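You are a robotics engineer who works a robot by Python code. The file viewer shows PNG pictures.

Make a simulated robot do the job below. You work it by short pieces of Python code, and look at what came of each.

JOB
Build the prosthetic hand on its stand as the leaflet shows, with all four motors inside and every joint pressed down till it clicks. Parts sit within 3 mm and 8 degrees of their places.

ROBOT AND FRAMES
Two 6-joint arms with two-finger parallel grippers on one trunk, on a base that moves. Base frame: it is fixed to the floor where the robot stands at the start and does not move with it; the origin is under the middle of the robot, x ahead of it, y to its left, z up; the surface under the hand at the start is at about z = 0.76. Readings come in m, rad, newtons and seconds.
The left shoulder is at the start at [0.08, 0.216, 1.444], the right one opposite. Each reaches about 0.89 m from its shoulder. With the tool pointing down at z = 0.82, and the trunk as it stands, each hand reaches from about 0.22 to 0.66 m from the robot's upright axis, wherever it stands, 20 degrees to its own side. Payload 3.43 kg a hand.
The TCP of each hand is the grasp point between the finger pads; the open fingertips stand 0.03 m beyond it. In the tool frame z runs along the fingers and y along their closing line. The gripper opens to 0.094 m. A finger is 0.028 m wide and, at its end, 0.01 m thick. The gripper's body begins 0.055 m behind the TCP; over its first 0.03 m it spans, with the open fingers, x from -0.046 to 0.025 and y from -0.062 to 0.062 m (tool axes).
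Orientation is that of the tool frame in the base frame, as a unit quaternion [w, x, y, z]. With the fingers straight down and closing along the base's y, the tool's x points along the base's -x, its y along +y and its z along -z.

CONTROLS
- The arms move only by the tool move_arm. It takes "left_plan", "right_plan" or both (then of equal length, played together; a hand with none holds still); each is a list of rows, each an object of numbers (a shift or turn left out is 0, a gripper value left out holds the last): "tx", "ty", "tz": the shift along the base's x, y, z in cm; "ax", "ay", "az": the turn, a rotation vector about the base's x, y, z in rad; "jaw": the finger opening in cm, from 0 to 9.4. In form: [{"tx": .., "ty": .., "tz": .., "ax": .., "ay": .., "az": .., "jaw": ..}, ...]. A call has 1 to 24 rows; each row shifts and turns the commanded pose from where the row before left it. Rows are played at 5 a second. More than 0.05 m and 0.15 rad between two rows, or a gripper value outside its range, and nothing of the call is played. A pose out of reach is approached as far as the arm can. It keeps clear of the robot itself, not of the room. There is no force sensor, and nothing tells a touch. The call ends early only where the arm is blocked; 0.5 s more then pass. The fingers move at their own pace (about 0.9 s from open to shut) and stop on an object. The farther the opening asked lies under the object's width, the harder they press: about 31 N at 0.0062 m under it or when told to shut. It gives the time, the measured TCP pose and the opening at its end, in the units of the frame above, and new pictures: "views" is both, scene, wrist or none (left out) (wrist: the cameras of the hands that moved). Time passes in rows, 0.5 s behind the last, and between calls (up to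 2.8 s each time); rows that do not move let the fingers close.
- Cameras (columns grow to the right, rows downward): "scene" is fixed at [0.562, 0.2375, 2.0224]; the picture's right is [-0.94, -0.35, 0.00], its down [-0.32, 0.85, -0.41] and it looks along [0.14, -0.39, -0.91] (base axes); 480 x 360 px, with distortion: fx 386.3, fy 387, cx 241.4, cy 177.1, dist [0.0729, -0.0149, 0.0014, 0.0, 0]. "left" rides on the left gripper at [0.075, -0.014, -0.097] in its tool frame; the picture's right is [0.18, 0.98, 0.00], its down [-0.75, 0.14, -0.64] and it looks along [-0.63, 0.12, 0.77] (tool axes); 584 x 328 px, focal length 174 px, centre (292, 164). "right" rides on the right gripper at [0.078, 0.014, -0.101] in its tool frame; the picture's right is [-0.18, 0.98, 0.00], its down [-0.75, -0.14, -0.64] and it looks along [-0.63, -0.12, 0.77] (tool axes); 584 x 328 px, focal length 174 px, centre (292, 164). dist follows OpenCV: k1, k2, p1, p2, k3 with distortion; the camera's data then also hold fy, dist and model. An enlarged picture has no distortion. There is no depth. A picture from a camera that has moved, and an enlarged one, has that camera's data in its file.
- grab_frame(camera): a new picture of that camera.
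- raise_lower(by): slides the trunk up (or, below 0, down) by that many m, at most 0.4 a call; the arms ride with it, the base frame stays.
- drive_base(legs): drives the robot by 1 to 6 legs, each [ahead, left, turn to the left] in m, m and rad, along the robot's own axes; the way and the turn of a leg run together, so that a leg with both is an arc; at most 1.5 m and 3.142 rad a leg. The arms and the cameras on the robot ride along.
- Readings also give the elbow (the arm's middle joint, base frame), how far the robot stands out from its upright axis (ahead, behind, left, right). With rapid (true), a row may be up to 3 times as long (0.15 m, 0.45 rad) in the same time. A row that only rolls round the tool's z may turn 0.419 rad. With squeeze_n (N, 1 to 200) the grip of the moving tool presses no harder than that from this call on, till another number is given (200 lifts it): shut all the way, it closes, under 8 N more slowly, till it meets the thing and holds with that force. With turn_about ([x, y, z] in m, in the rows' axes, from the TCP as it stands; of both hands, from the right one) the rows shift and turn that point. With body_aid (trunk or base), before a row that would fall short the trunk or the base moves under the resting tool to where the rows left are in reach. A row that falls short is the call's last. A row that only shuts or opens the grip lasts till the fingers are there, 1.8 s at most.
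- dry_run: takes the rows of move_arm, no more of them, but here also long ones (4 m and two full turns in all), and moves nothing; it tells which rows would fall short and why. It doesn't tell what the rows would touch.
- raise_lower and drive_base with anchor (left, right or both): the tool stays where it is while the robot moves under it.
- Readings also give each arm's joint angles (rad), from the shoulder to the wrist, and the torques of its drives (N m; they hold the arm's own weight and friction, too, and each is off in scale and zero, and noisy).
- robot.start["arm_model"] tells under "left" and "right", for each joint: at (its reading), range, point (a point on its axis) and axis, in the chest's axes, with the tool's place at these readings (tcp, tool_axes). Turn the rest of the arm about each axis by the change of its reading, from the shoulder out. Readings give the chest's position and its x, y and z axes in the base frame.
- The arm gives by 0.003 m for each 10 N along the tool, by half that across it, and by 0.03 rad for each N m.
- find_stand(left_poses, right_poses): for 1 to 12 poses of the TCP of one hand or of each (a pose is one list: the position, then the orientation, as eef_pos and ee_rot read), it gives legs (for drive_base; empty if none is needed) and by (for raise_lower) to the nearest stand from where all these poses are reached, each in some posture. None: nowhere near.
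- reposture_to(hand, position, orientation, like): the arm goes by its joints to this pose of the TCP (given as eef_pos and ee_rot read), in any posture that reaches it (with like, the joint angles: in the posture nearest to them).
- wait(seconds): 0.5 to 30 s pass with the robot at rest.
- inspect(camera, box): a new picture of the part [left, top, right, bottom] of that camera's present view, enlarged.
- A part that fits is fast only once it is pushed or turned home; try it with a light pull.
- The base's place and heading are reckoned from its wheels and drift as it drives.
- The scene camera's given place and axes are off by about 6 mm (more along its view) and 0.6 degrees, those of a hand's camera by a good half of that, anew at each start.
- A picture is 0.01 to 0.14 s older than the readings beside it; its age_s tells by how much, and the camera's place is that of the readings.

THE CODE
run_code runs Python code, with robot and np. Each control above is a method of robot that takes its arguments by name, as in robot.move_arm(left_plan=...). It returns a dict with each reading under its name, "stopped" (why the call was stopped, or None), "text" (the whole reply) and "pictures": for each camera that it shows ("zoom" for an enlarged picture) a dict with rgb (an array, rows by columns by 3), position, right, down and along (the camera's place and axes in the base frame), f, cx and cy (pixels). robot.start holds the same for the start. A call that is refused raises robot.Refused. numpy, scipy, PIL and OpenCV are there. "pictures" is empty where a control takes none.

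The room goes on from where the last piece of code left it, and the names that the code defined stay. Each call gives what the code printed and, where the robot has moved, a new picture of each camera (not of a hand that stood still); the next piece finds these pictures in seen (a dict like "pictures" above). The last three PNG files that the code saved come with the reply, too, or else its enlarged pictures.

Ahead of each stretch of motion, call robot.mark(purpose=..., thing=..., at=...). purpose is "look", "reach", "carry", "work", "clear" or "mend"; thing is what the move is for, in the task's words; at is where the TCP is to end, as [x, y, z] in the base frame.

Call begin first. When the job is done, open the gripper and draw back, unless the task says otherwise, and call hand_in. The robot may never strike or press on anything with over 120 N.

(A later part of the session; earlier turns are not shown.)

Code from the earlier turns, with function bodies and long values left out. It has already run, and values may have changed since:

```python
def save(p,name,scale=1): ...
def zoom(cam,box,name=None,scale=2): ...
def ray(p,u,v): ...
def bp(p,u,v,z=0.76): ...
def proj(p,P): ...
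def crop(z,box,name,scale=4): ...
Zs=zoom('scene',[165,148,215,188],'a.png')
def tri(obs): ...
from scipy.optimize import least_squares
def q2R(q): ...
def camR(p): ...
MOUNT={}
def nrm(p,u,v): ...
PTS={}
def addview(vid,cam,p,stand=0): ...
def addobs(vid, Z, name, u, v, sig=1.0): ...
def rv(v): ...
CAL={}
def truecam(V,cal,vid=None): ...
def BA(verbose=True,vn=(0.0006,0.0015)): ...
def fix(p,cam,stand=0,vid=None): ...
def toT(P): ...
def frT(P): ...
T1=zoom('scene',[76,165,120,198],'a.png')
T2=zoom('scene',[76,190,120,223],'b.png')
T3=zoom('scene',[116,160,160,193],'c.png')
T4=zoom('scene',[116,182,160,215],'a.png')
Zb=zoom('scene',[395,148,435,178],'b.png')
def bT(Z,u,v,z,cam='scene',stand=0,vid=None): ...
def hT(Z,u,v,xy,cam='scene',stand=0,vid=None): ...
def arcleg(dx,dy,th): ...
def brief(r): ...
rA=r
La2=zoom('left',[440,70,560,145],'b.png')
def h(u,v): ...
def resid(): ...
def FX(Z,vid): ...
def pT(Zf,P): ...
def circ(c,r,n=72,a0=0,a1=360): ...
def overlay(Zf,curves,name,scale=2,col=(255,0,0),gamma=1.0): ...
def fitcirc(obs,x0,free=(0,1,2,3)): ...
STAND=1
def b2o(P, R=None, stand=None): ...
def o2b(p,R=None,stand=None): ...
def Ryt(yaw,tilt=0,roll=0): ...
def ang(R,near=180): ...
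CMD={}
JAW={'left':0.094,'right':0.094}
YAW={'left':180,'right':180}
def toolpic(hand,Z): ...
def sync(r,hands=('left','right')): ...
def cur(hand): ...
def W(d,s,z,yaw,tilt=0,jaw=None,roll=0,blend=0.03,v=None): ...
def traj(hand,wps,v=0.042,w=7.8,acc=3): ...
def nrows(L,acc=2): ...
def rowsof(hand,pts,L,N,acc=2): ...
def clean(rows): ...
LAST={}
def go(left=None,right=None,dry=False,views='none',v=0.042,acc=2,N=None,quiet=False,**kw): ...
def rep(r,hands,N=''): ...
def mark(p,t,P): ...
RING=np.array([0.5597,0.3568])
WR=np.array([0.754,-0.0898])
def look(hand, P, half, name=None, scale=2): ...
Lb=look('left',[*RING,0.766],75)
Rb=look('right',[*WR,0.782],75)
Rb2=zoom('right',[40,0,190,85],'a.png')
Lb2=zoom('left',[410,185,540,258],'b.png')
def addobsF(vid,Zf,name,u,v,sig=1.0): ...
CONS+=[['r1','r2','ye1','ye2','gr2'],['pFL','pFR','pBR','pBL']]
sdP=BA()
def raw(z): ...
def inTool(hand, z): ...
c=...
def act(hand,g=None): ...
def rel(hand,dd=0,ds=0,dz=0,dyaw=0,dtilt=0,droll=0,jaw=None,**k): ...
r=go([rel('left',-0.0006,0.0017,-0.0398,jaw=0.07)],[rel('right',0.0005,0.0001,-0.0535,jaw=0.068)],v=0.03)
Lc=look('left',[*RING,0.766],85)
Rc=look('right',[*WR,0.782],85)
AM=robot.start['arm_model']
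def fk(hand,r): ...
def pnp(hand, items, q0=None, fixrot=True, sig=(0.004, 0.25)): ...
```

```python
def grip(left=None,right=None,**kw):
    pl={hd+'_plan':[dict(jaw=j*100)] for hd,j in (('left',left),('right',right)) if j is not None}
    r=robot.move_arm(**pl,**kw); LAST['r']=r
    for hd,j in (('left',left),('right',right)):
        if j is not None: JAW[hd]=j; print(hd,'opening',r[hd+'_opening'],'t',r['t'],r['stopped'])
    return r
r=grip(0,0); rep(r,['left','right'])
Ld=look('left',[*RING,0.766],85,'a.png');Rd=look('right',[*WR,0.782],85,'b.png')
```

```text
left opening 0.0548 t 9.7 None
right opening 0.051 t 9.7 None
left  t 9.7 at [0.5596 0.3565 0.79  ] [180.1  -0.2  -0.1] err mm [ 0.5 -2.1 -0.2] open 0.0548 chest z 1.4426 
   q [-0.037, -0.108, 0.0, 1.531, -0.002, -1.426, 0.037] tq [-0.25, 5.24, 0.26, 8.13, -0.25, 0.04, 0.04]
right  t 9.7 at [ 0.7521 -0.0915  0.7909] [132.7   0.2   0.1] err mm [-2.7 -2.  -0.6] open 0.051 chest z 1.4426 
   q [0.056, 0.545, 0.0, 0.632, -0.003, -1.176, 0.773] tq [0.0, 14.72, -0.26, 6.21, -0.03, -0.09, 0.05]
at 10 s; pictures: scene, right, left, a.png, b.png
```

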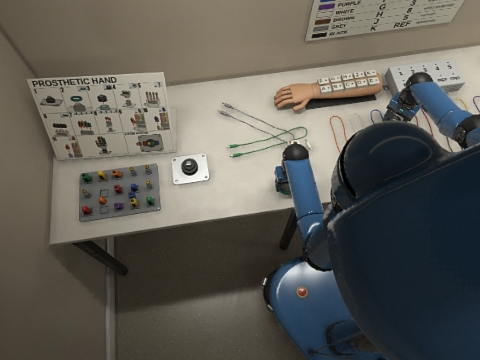

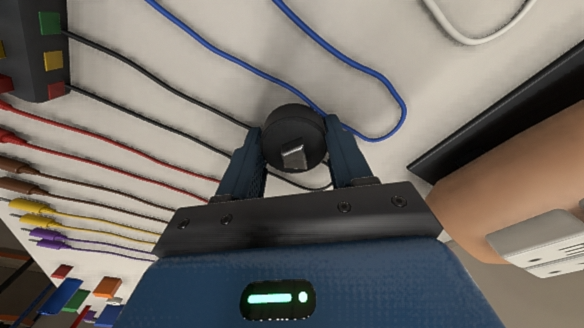

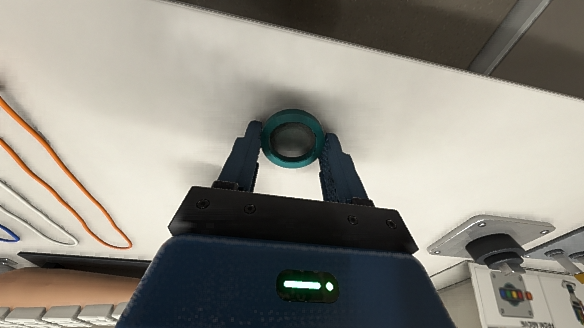

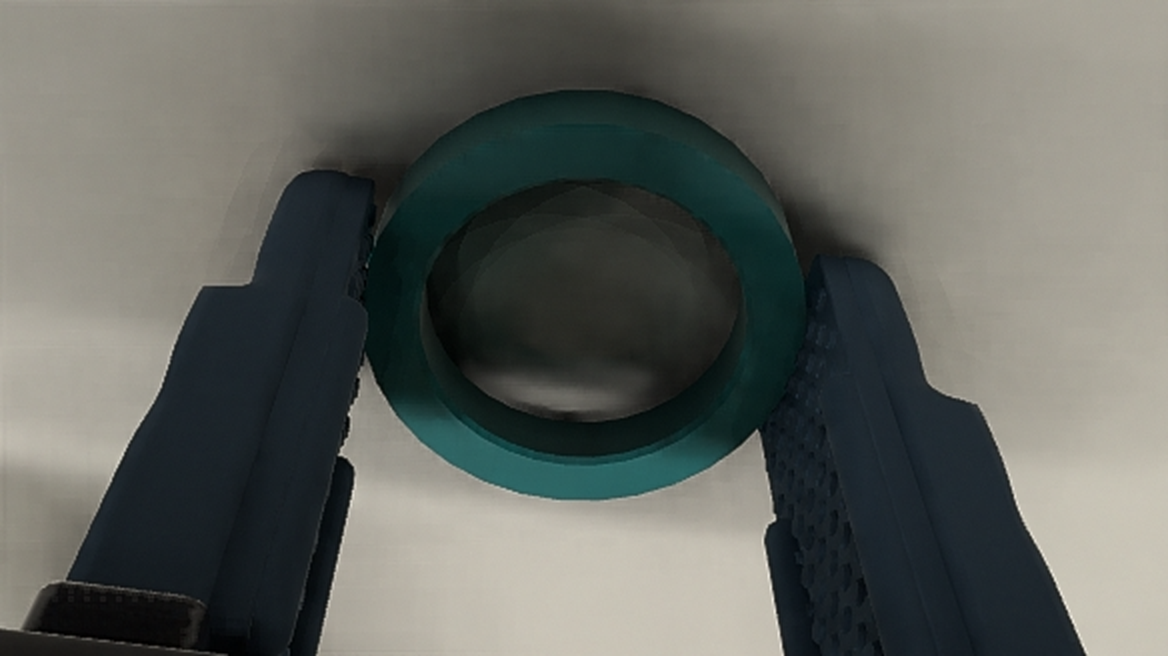

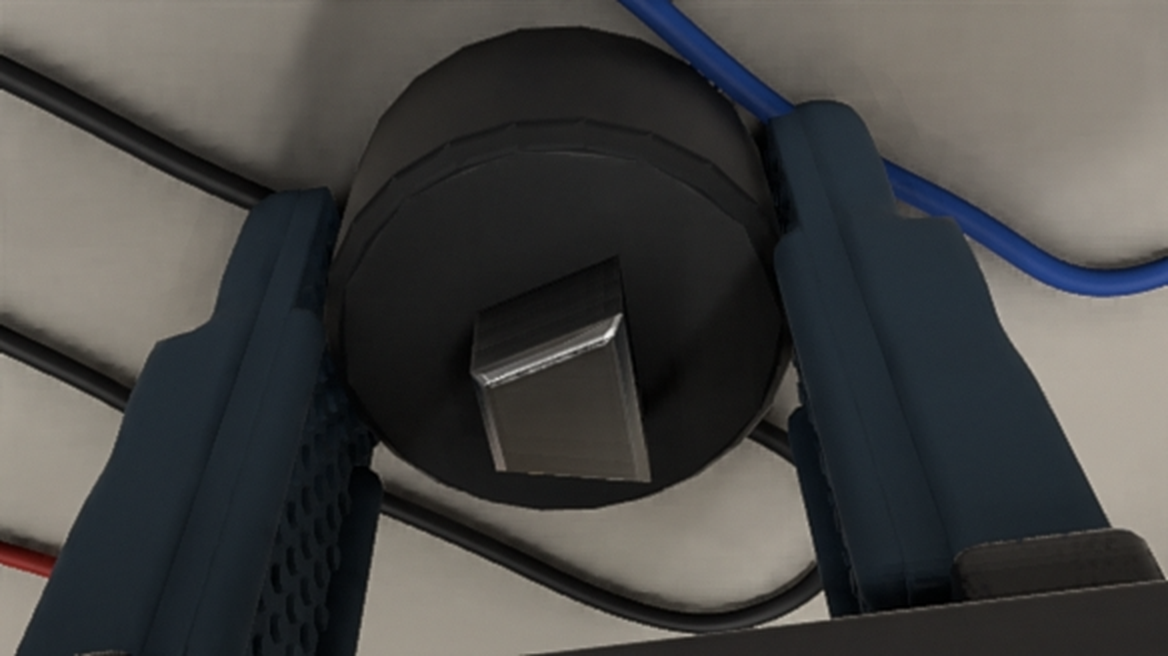

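```python
mark('carry','ring and wrist piece',[0.684,0.26,0.905])
r=go([rel('left',dz=0.105,blend=0.03),W(0.672,0.262,0.905,180)],[rel('right',dz=0.07,blend=0.04),W(0.70,-0.075,0.92,180)])
Zb0=zoom('scene',[255,200,365,300],'a.png')
print(o2b(np.array([*r['robot x, y, heading'][:2],0])))
```

```text
left 10 t 12.1 at [0.6718 0.261  0.9028] [180.1  -0.2  -0.3] err mm [-0.2 -1.  -2.2] open 0.0548 chest z 1.4426 
   q [-0.251, 0.213, 0.0, 1.51, -0.002, -1.726, 0.251] tq [0.13, 9.94, 0.17, 9.79, 0.02, 0.1, 0.04]
right 10 t 12.1 at [ 0.7006 -0.0757  0.9197] [180.    0.3  -0. ] err mm [ 0.6 -0.7 -0.3] open 0.051 chest z 1.4426 
   q [0.028, 0.253, 0.0, 1.506, 0.0, -1.756, -0.026] tq [0.25, 12.19, -0.34, 7.2, -0.04, -0.04, 0.09]
[0.1732 0.1508 0.    ]
at 12 s; pictures: scene, right, left, a.png
```

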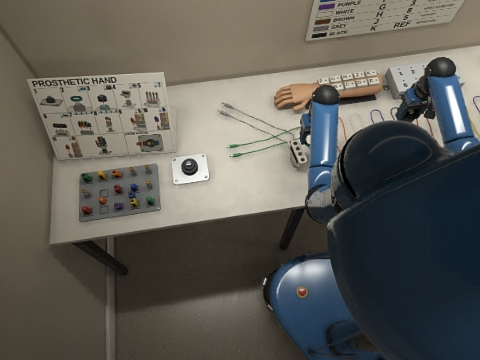

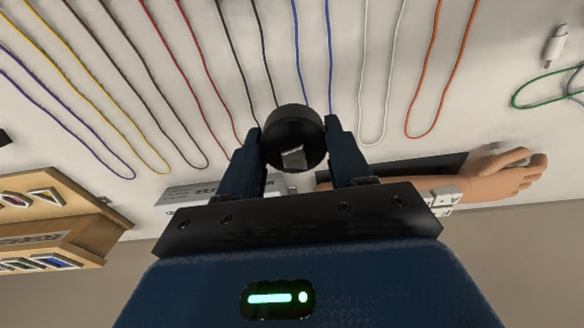

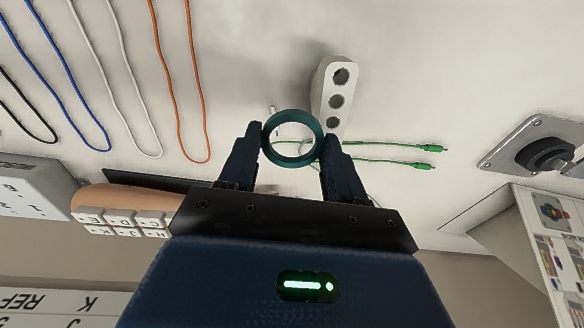

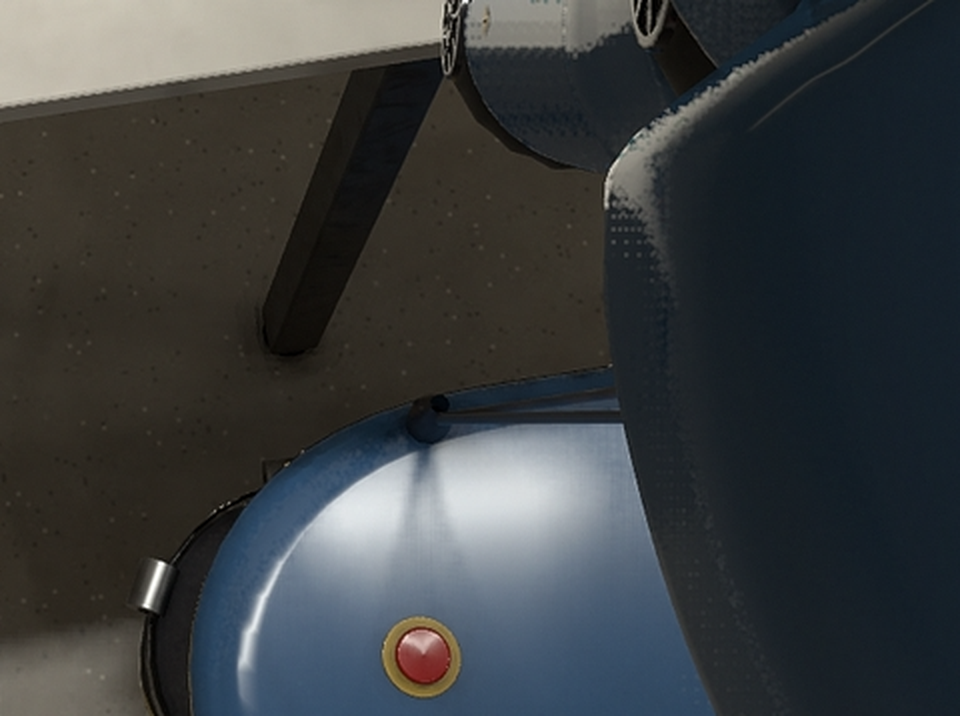

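```python
def drive(leg,newstand):
    global STAND
    a=LAST['r']['robot x, y, heading']; r=robot.drive_base(legs=[leg]); b=r['robot x, y, heading']; LAST['r']=r
    Q=rv([0,0,b[2]-a[2]])
    for hd in CMD:
        p,R=CMD[hd]; CMD[hd]=(Q@(p-[a[0],a[1],0])+[b[0],b[1],0],Q@R)
    CAL[('b',newstand)]=CAL[('b',STAND)].copy(); STAND=newstand
    print(r['stopped'],b,o2b(np.array([b[0],b[1],0]))); rep(r,['left','right']); return r
mark('carry','ring and wrist piece',[0.672,0.69,0.905])
r=drive([0,0.43,0],2)
B0=dict(left=robot.grab_frame(camera='left')['pictures']['left'],right=robot.grab_frame(camera='right')['pictures']['right'])
Le=look('left',[0.684,0.687,0.78],95,'a.png')
```

```text
None [0.5797, 0.1196, -1.077] [0.1699 0.5696 0.    ]
left  t 15.1 at [0.6679 0.6816 0.9026] [180.5  -0.2  -0.4] err mm [ 0.1 -3.3 -2.4] open 0.0548 chest z 1.4433 
   q [-0.251, 0.211, 0.0, 1.511, -0.002, -1.726, 0.251] tq [0.22, 10.57, 0.22, 9.6, -0.12, 0.0, -0.01]
right  t 15.1 at [0.698  0.3452 0.9204] [180.2   0.    0. ] err mm [-0.5 -2.9  0.4] open 0.051 chest z 1.4433 
   q [0.03, 0.253, 0.0, 1.504, 0.0, -1.756, -0.026] tq [-0.02, 11.82, -0.3, 7.43, 0.04, -0.1, 0.02]
at 15 s; pictures: scene, right, left, a.png
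```

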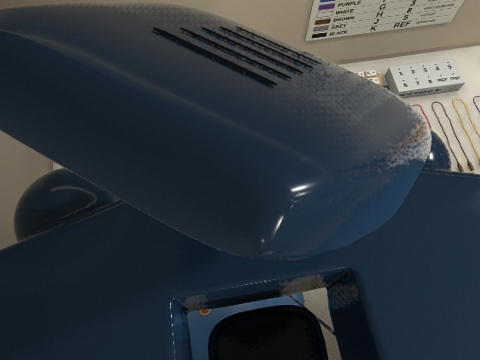

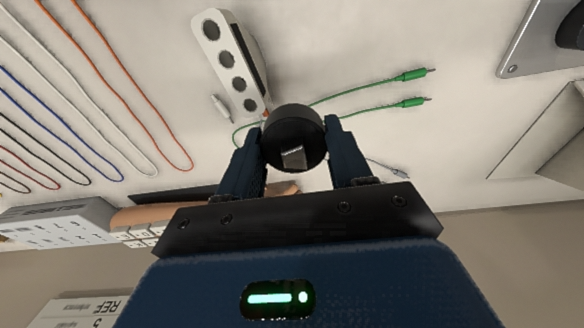

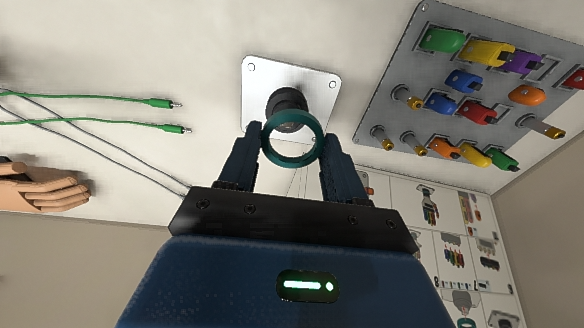

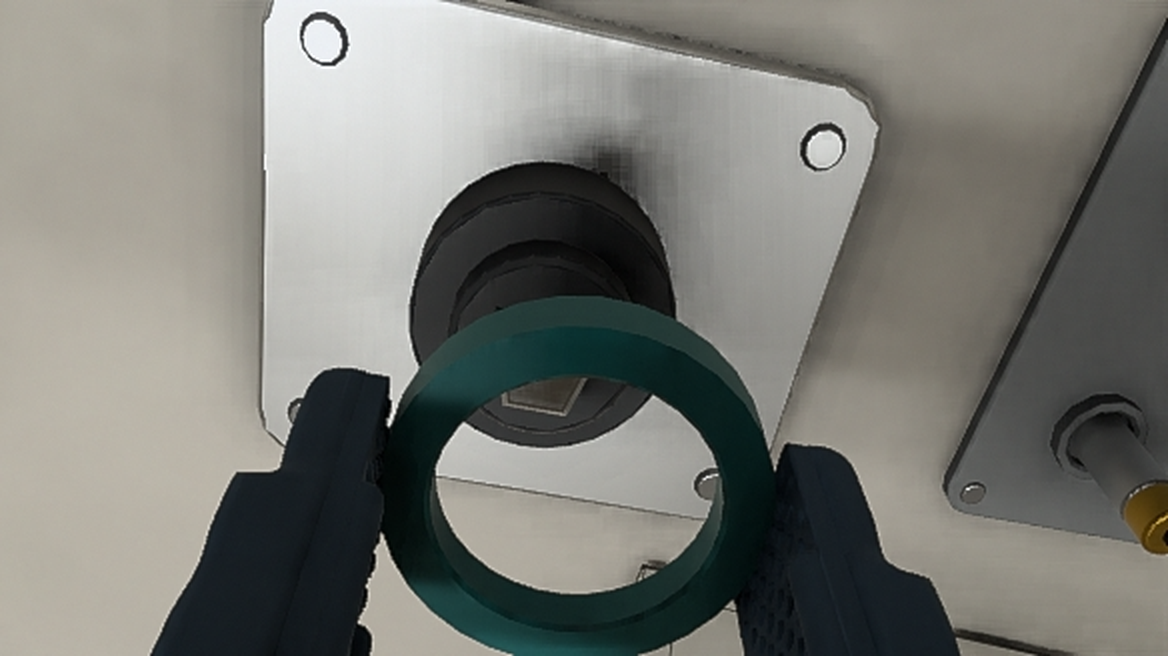

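```python
Le2=zoom('left',[345,0,584,180],'a.png')
Re1=zoom('right',[180,0,450,135],'b.png')
Le3=zoom('left',[130,85,260,158],'c.png')
```

```text
at 15 s; pictures: a.png, b.png, c.png
```

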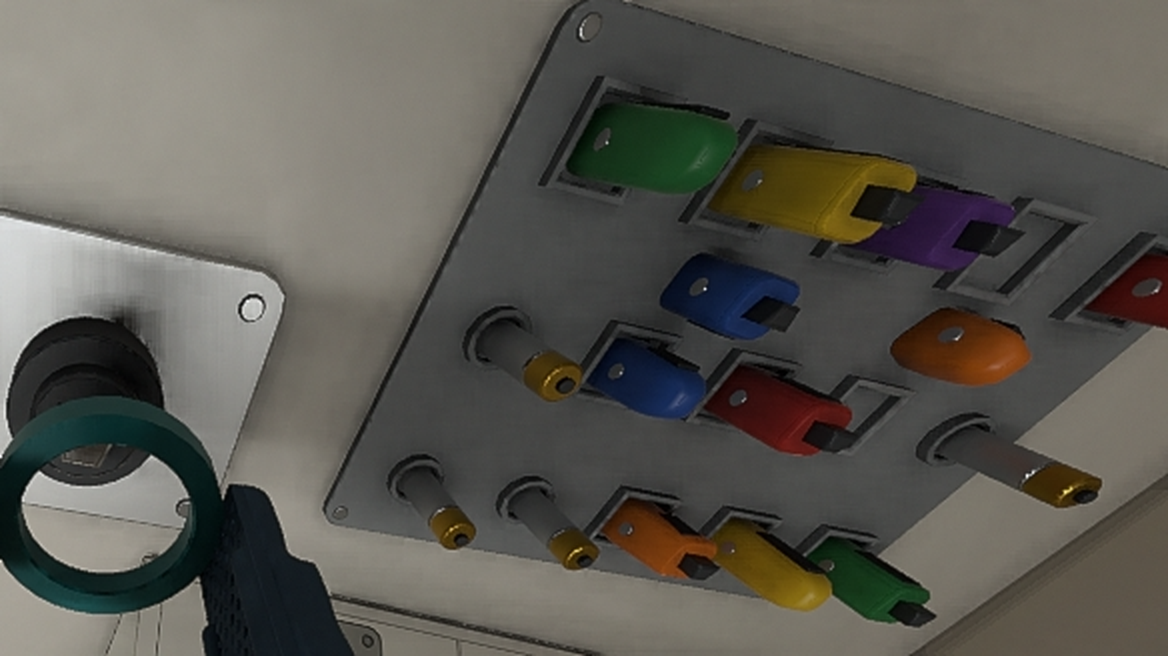

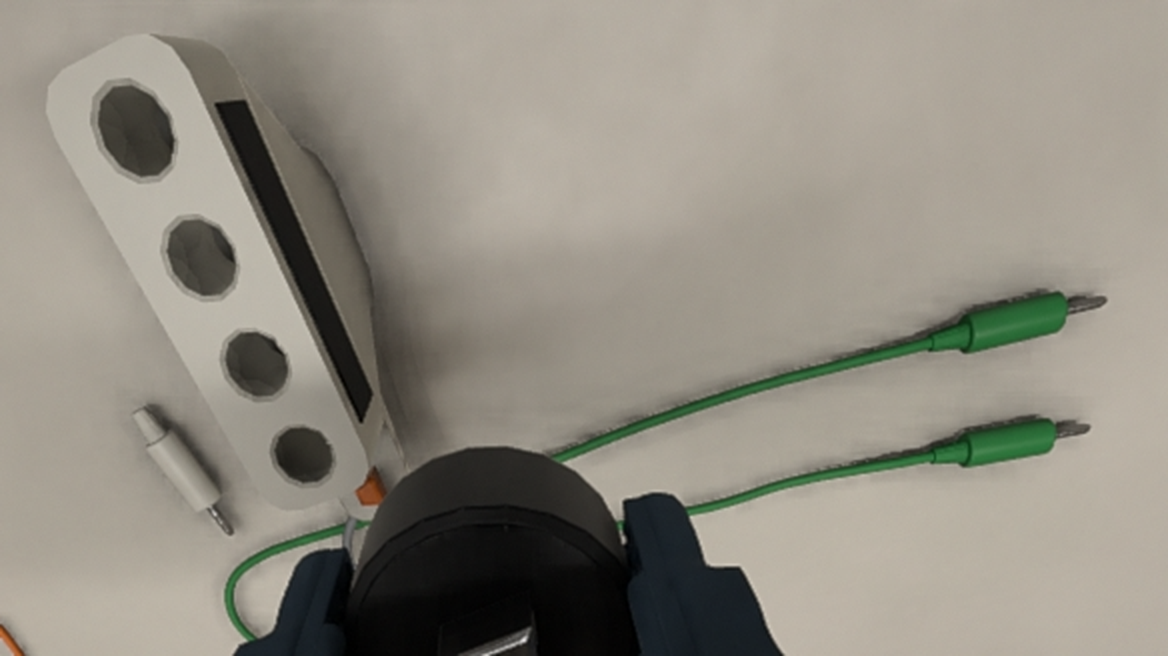

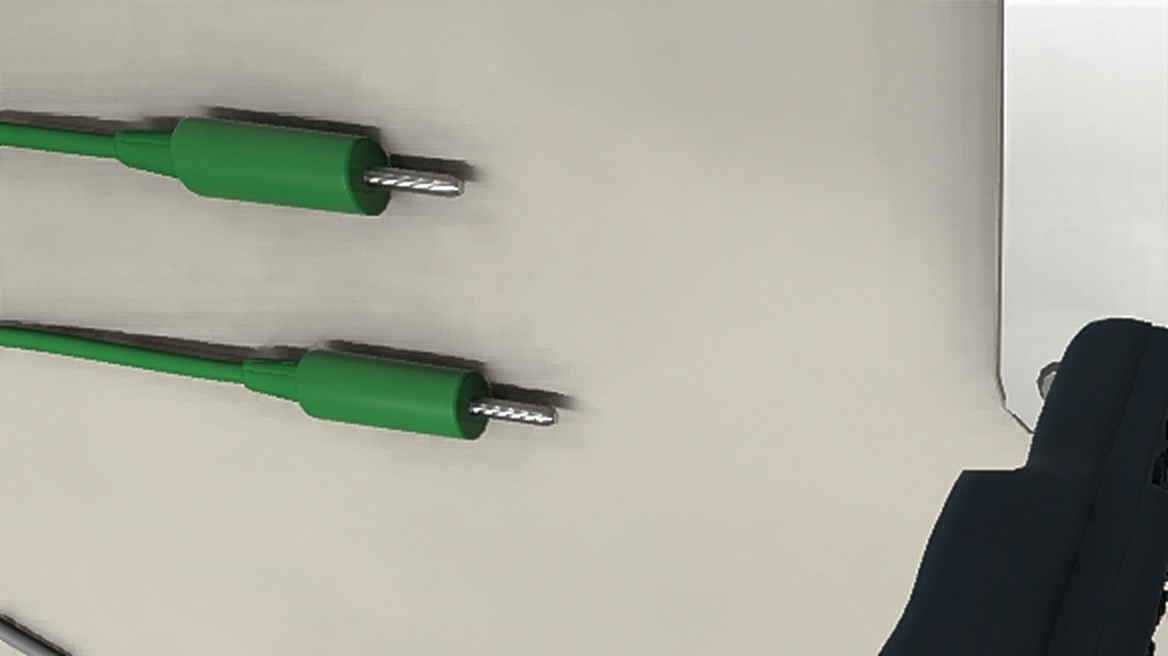

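```python
addview('LC','left',B0['left'],2);addview('RC','right',B0['right'],2)
for n,a in [('sFR',(324,41)),('sFL',(823,148)),('tBR',(973,493))]: addobs('LC',Le,n,*a,0.7)
addobs('LC',Le,'sBL',709,485,1.5)
for n,a,Z,b in [('tFR',(589,27),T4,(918,564)),('mA',(459,540),T3,(655,125)),('mB',(584,562),T3,(322,171)),('mC',(566,386),T3,(677,465)),('mD',(1088,496),T1,(163,551))]:
    addobs('LC',Le2,n,*a,0.8);addobs('S',Z,n,*b,1.0)
for n,a,Z,b in [('vGt',(602,139),T4,(806,412)),('vYb',(753,180),T4,(473,464)),('vBb',(699,287),T4,(415,299)),('vBt',(616,372),T4,(451,118)),('vRb',(738,398),T4,(121,163)),('vOb',(626,530),T3,(102,300)),('vYt',(729,549),T1,(634,241)),('vGb',(827,565),T1,(305,286)),('vOt',(951,334),T2,(626,243)),('vRt',(1148,288),T2,(303,440))]:
    addobs('LC',Le2,n,*a,1.0);addobs('S',Z,n,*b,1.5)
addobs('LC',Le3,'g1',463,188,2);addobs('LC',Le3,'g2',557,418,2)
for n,a in [('h4',(134,131)),('h3',(201,257)),('h2',(255,364)),('h1',(302,456)),('g1',(1106,300)),('g2',(1089,428))]: addobs('RC',Re1,n,*a,0.8)
CONS+=[['tFR','tBR'],['mA','mB','mC','mD']]
sdP=BA(vn=(0.0011,0.002))
for n in PTS:
    if n[0] in 'stmvhp' : print(n,toT(PTS[n]),np.round(sdP[n]*1000,1))
print(cur('left'),act('left'),cur('right'),act('right'))
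```

```text
cost 29.837028048363756 bad [('LA', 'pBR', [-3.0, -1.8])] fing 0.6
scene [ 1.1  3.7  0.5 -0.6  7.7  6.1] +- [3.2 3.4 3.  2.6 2.4 2.6]
left [-1.  -2.7 -9.4 -0.8 -1.3  1.7] +- [0.4 0.6 0.8 2.3 1.9 1.8]
right [-0.2  0.4  4.  -2.4 -5.3 -5.4] +- [0.4 0.7 0.8 3.1 2.4 2. ]
fing [-0.2 -0. ] +- [0.2 0.7]
('v', 'R0') [ 0.5 -0.   0.2 -0.2 -0.7  0.3] +- 
('v', 'L0') [-0.4 -0.  -0.2  0.1  0.3 -0.8] +- 
('v', 'LA') [-0.   0.  -0.5  0.4  0.6 -1.4] +- 
('v', 'RA') [-0.2  0.1 -0.3  0.3  0.6 -0. ] +- 
('v', 'RB') [ 0.5 -0.2 -0.   0.3  0.1  0.9] +- 
('v', 'LB') [-0.2  0.1  0.9  0.3 -1.3  0.2] +- 
('v', 'LC') [ 0.4  0.2 -0.3 -0.7  0.2  1.5] +- 
('v', 'RC') [-0.4 -0.2  0.4 -0.5  0.1 -1.3] +- 
('b', 1) [ 3.6 -3.  19.8] +- 
('b', 2) [10.6 -2.  22.6] +- 
h2 [0.6667 0.3047 0.8345] [1.3 1.3 1.4]
h3 [0.6446 0.3011 0.8345] [1.3 1.2 1.4]
h4 [0.6224 0.2975 0.8345] [1.3 1.2 1.4]
sBL [0.7274 0.7394 0.7658] [2.1 1.7 1.4]
sBR [0.7269 0.6343 0.7659] [1.8 1.6 1.3]
sFR [0.642  0.6348 0.7659] [1.7 1.4 1.3]
h1 [0.6887 0.308  0.8345] [1.4 1.4 1.4]
sFL [0.6422 0.7397 0.7659] [2.  1.6 1.4]
tBR [0.7182 0.8094 0.7627] [2.3 1.8 1.4]
pBL [0.6923 0.6933 0.8079] [2.  1.6 1.3]
pBR [0.692  0.6803 0.8079] [2.  1.6 1.3]
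pFL [0.677  0.6973 0.8078] [2.  1.6 1.3]
pFR [0.6767 0.6758 0.8078] [1.9 1.6 1.3]
mA [0.695  0.8319 0.8105] [2.2 1.8 1.5]
mB [0.6951 0.8847 0.8105] [2.4 1.9 1.5]
mC [0.6349 0.8323 0.8105] [2.2 1.7 1.5]
mD [0.6354 1.0428 0.8105] [2.8 2.1 1.5]
tFR [0.5519 0.8096 0.7627] [2.1 1.6 1.4]
vBb [0.6044 0.883  0.7753] [2.4 1.8 1.8]
vBt [0.6351 0.876  0.7747] [2.5 1.8 1.9]
vGb [0.6953 1.0332 0.7753] [3.  2.2 1.9]
vGt [0.575  0.823  0.7758] [2.2 1.6 1.7]
vOb [0.6959 0.9292 0.7749] [2.7 2.  2. ]
vOt [0.6008 0.9837 0.775 ] [2.7 2.  1.7]
vRb [0.6352 0.9282 0.7751] [2.6 1.9 1.8]
vRt [0.5756 1.0337 0.7753] [2.8 2.  1.7]
vYb [0.5749 0.8754 0.7755] [2.4 1.7 1.7]
vYt [0.6952 0.981  0.7753] [2.8 2.1 1.9]
[  0.6686   0.6936   0.905  180.6156   0.       0.       0.    ] [  0.6694   0.6899   0.9037 180.579   -0.1877  -0.2825] [  0.7002   0.3569   0.92   180.6156   0.       0.       0.    ] [  0.7013   0.3538   0.9176 180.4951   0.2964  -0.0678]
at 15 s; pictures: none, as the robot has not moved
```

```python
SC=np.mean([toT(PTS[n]) for n in ('sFR','sFL','sBR','sBL')],0)[:2]; print(SC)
def bTool(hand,Z,u,v,z): return bp(inTool(hand,Z),*h(u,v),z)
def fitcircTool(hand,Z,pts,r,x0):
    f=lambda x:[np.linalg.norm(bTool(hand,Z,*a,x[2])[:2]-x[:2])-r for a in pts]
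    s=least_squares(f,x0,x_scale=.001); return s.x,np.std(s.fun)
print(fitcircTool('left',Ld,[(585,500),(450,463),(720,463),(380,375),(790,385),(805,305),(365,305)],0.028,[0,0,0.023]))
print(fitcircTool('left',Ld,[(590,90),(470,120),(710,125),(410,167),(770,185)],0.028,[0,0,0.033]))
mark('carry','ring',[*SC,0.8335])
r=go([W(SC[0]-0.0006,SC[1]+0.0025,0.87,180.3,blend=0.02),W(SC[0]-0.0006,SC[1]+0.0025,0.8345,180.3)],v=0.03)
print(act('left'))
Lf=look('left',[*SC,0.79],120)
overlay(Lf,[circ([*SC,0.7862],0.029),circ([*SC,0.7962],0.0196)]+[toT(PTS[n])[None] for n in ('sFR','sFL','sBR','sBL','pFL','pFR','pBR','pBL')],'a.png',gamma=0.7)
```

```text
[0.6846 0.6871]
(array([-0.0016,  0.001 ,  0.0259]), np.float64(0.00018254333146344918))
(array([-0.0001,  0.0004,  0.0332]), np.float64(7.552905640103132e-05))
left 5 t 16.6 at [0.6847 0.686  0.832 ] [180.1  -0.2  -0.1] err mm [ 0.7 -3.6 -2.5] open 0.0548 chest z 1.4433 
   q [-0.253, 0.281, 0.0, 1.19, -0.002, -1.475, 0.246] tq [-0.64, 10.72, 0.0, 9.31, -0.04, 0.02, -0.05]
[  0.6849   0.686    0.8318 180.1361  -0.1223  -0.1551]
at 17 s; pictures: scene, left, a.png
```

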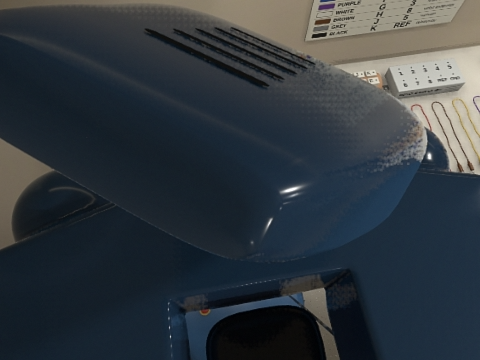

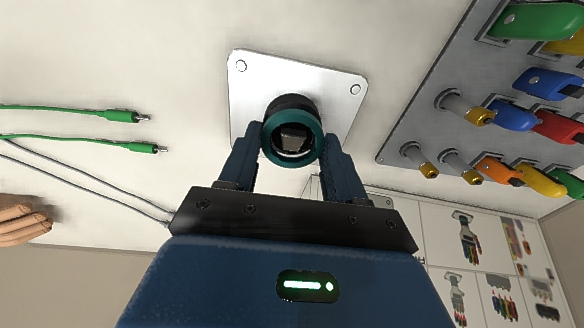

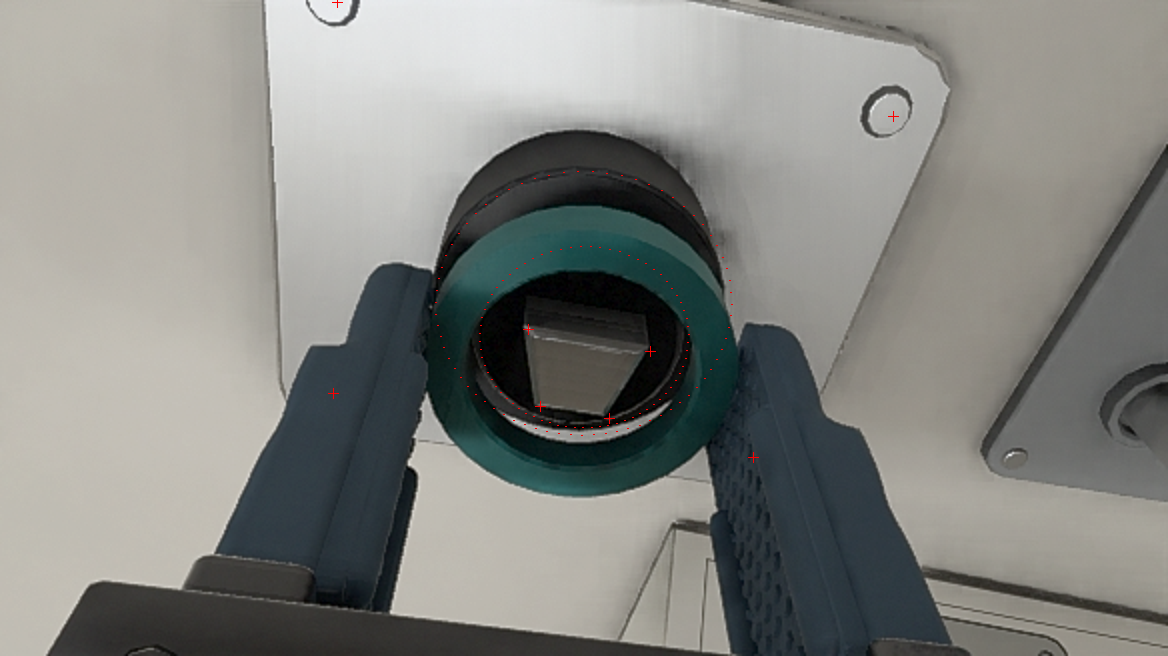

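```python
mark('work','ring',[*SC,0.8195])
r=go([rel('left',dz=-0.0165)],v=0.008,acc=1)
print(act('left'))
Lg=look('left',[*SC,0.79],120)
overlay(Lg,[circ([*SC,0.7862],0.029),circ([*SC,0.7962],0.0196)]+[toT(PTS[n])[None] for n in ('sFR','sFL','sBR','sBL','pFL','pFR','pBR','pBL')],'a.png',gamma=0.7)
```

```text
left 4 t 17.6 at [0.6849 0.6878 0.8199] [180.   -0.2  -0. ] err mm [ 0.9 -1.7  1.9] open 0.0548 chest z 1.4447 
   q [-0.25, 0.293, 0.0, 1.133, 0.002, -1.429, 0.241] tq [0.95, 8.84, -0.34, 4.92, -0.46, 0.65, 0.07]
[  0.6854   0.6869   0.8205 180.183   -0.1448  -0.0454]
at 18 s; pictures: scene, left, a.png
```

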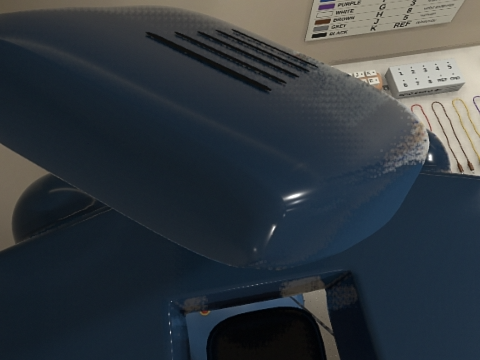

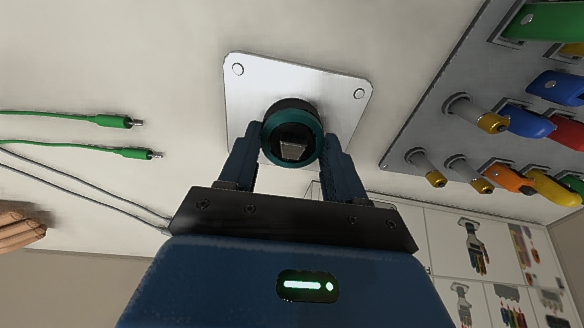

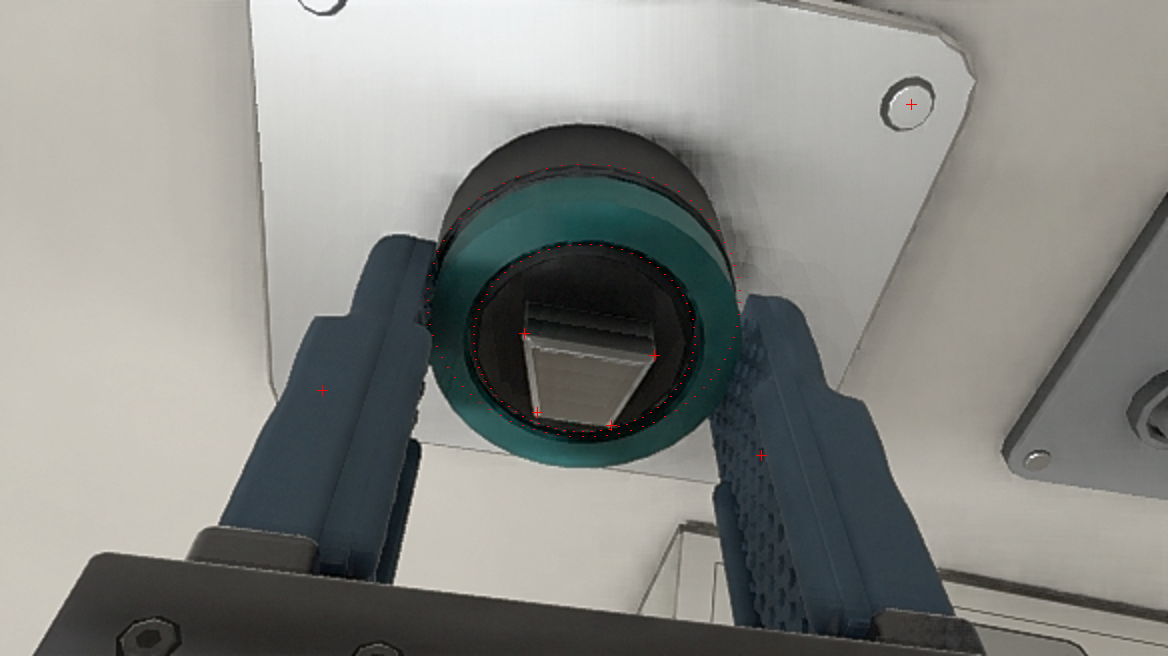

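```python
r=go([rel('left',dz=-0.0035)],v=0.008,acc=1); print(act('left'))
r=go([rel('left',dz=0.0100)],v=0.008,acc=1); print(act('left'))
Lh=look('left',[*SC,0.79],120)
overlay(Lh,[circ([*SC,0.7862],0.029),circ([*SC,0.7962],0.0196)]+[toT(PTS[n])[None] for n in ('sFR','sFL','sBR','sBL','pFL','pFR','pBR','pBL')],'a.png',gamma=0.7)
```

```text
left 2 t 18.3 at [0.6849 0.6878 0.8199] [180.   0.   0.] err mm [ 0.9 -1.7  5.4] open 0.0548 chest z 1.444 
   q [-0.25, 0.297, 0.0, 1.126, 0.002, -1.426, 0.241] tq [1.09, 6.59, -0.59, 3.45, -0.41, 0.51, 0.05]
[  0.6854   0.6869   0.8205 180.1886  -0.1134  -0.0518]
left 3 t 19.3 at [0.6851 0.6868 0.8243] [180.   -0.2  -0.1] err mm [ 1.1 -2.8 -0.2] open 0.0548 chest z 1.4441 
   q [-0.251, 0.286, 0.0, 1.155, 0.0, -1.445, 0.243] tq [1.32, 11.31, 0.3, 9.98, -0.61, -0.16, 0.0]
[  0.6852   0.6869   0.8237 180.1448  -0.0471  -0.1046]
at 19 s; pictures: scene, left, a.png
```

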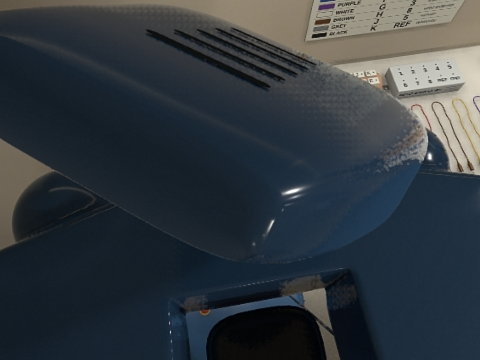

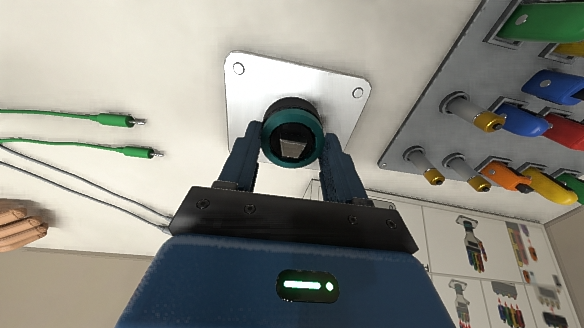

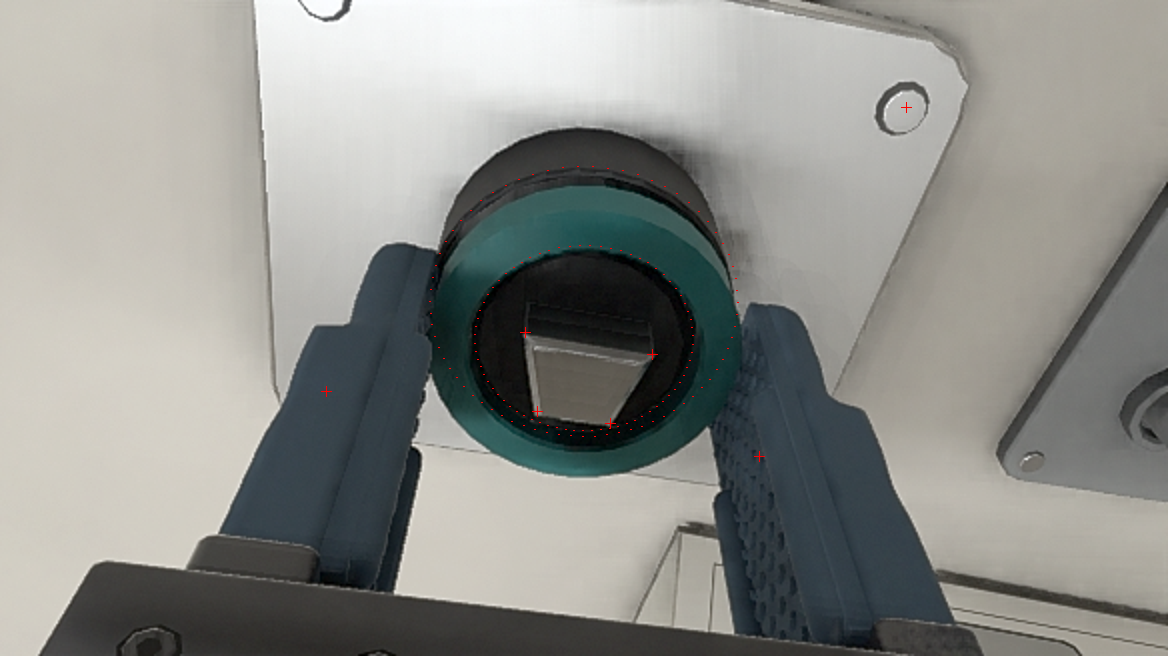

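```python
def fitpart(hand,items,x0,free=(0,1,2,3),Rtool=None,sig=None):
    # part pose relative to the tool, in bench axes with the tool at nominal orientation Rtool; x=(dd,ds,dz,dyaw)
    x0=np.array(x0,float)
    def f(y):
        x=x0.copy();x[list(free)]=y;Q=rv([0,0,np.radians(x[3])]);out=[]
        for Z,P,u,v in items: out+=list(proj(inTool(hand,Z),Rtool.T@(x[:3]+Q@np.array(P)))-np.array(h(u,v)))
        if sig is not None: out+=list((x-x0)/np.array(sig))
        return out
    s=least_squares(f,x0[list(free)],x_scale=np.array([.001,.001,.001,.5])[list(free)]);x=x0.copy();x[list(free)]=s.x
    return x,np.round(np.abs(s.fun).max(),1)
BIGPEG=dict(FL=(-0.0077,0.0108),FR=(-0.0077,-0.0108),BR=(0.0077,-0.0066),BL=(0.0077,0.0066))
it=[(Rd,(*BIGPEG[k],0.0368),*a) for k,a in [('FR',(623,313)),('FL',(651,482)),('BR',(471,371)),('BL',(495,470))]]
print(fitpart('right',it,[0,0,-0.034,0],Rtool=Ryt(270)),fitpart('right',it,[0,0,-0.034,0],(0,1,3),Rtool=Ryt(270)))
print(fitcircTool('right',Rd,[(580,27),(460,50),(700,70),(400,105),(750,130)],0.026,[0,0,0.034]))
mark('carry','ring',[*SC,0.82])
r=go([rel('left',dz=-0.0052)],v=0.008,acc=1,quiet=True)
mark('clear','ring',[0.60,0.92,0.875])
grip(left=0.072)
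wl=[rel('left',dz=0.045,blend=0.03),W(0.60,0.92,0.875,165,jaw=0.04)]
wr=[W(0.695,0.52,0.915,235,blend=0.08),W(SC[0],SC[1]+0.001,0.895,268,blend=0.025),W(SC[0],SC[1]+0.002,0.856,270)]
go(wl,wr,dry=True);go(None,wr+[W(*SC,0.82,270)],dry=True);
```

```text
(array([-0.0001, -0.0018, -0.0324, -0.9238]), np.float64(1.1)) (array([ 0.0001, -0.0005, -0.034 , -0.9198]), np.float64(1.6))
(array([-0.0019,  0.0002,  0.0394]), np.float64(0.00014570466682262698))
left opening 0.0716 t 21.0 None
14 rows; every row is in reach
15 rows; right hand would fall short: row 11, 12, 13, 14 (row 11: the arm would meet the other arm; short by 0.036 m and 0.122 rad; no clear posture reaches the last pose from here; it does with the base 0.071 m ahead and 0.071 to the left; with body_aid the robot looks for a place from which the rows are in reach)
at 21 s; pictures: scene, left
```

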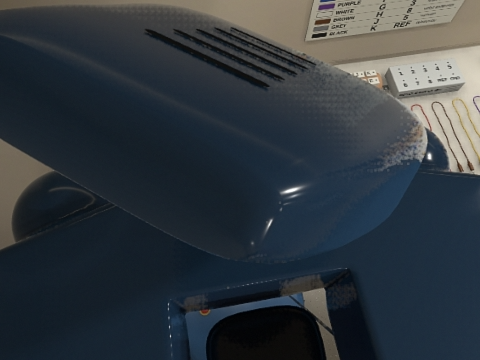

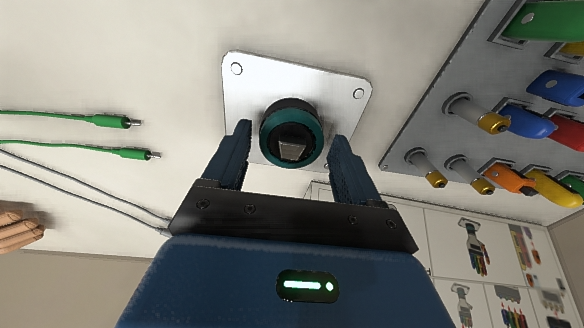

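```python
mark('carry','wrist piece',[*SC,0.852])
wr=[W(0.695,0.52,0.915,235,blend=0.08),W(SC[0],SC[1]+0.002,0.89,269,blend=0.025),W(SC[0],SC[1]+0.003,0.852,271)]
r=go(wl,wr)
print(act('left'),act('right'))
Rf=look('right',[*SC,0.80],120);Li=look('left',[*SC,0.81],70)
cur_=[circ([*SC,0.7862],0.029),circ([*SC,0.7962],0.028)]+[toT(PTS[n])[None] for n in ('sFR','sFL','sBR','sBL','pFL','pFR','pBR','pBL')]
overlay(Rf,cur_,'a.png',gamma=0.7);overlay(Li,cur_,'b.png',gamma=0.7);
```

```text
left 15 t 24.5 at [0.6001 0.9195 0.8738] [165.2  -0.3   0.1] err mm [ 0.1 -0.5 -1.2] open 0.0397 chest z 1.4431 
   q [0.332, 0.045, 0.0, 1.628, -0.002, -1.679, -0.604] tq [-0.22, 7.72, 0.24, 9.07, -0.14, -0.09, -0.01]
right 15 t 24.5 at [0.6838 0.689  0.852 ] [270.7   0.4  -0. ] err mm [-0.8 -1.1  0. ] open 0.051 chest z 1.4431 
   q [-0.639, 0.611, 0.0, 0.726, 0.005, -1.332, -0.935] tq [0.01, 16.41, -0.44, 6.76, -0.15, -0.2, 0.08]
[  0.6002   0.9194   0.8744 165.0587  -0.2397   0.0122] [  0.6822   0.6902   0.8517 270.7274   0.4568  -0.0407]
at 24 s; pictures: scene, right, left, a.png, b.png
```

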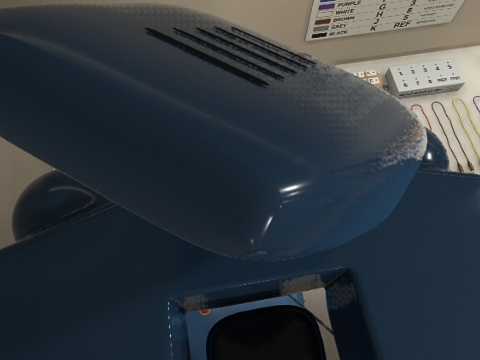

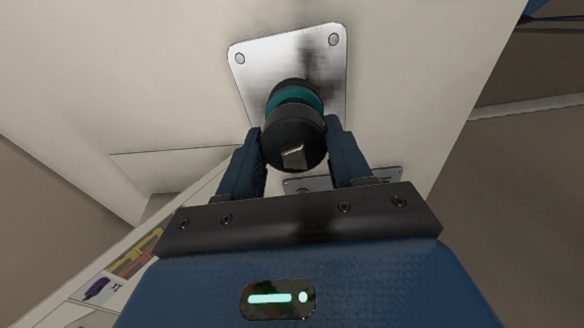

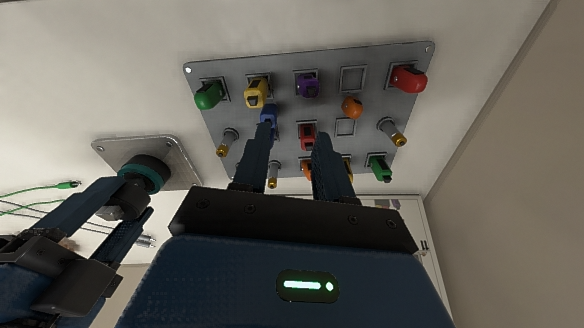

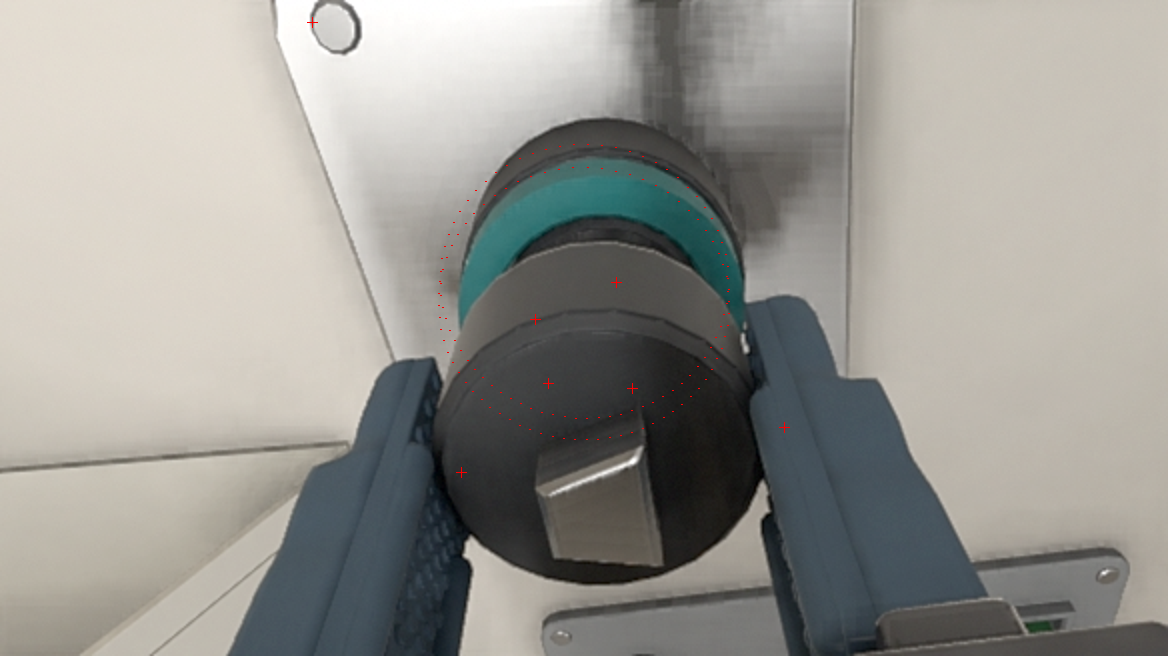

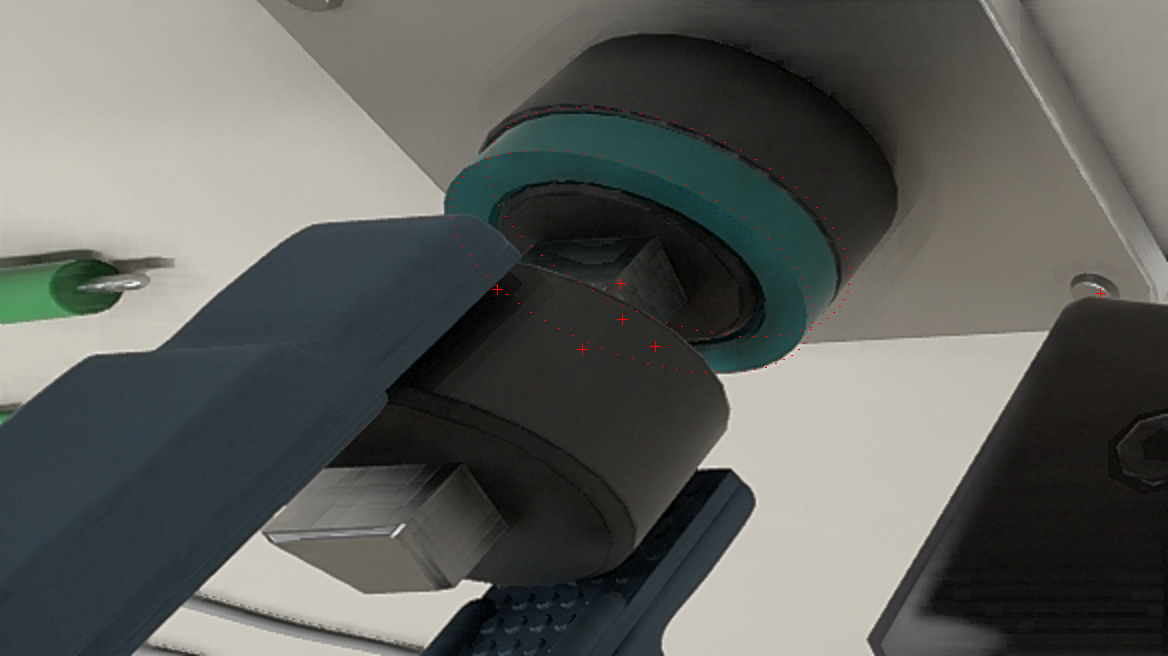

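```python
Rf2=zoom('right',[215,15,365,100],'a.png')
Li2=zoom('left',[85,120,215,215],'b.png')
Li3=zoom('left',[175,35,445,187],'c.png')
```

```text
at 24 s; pictures: a.png, b.png, c.png
```

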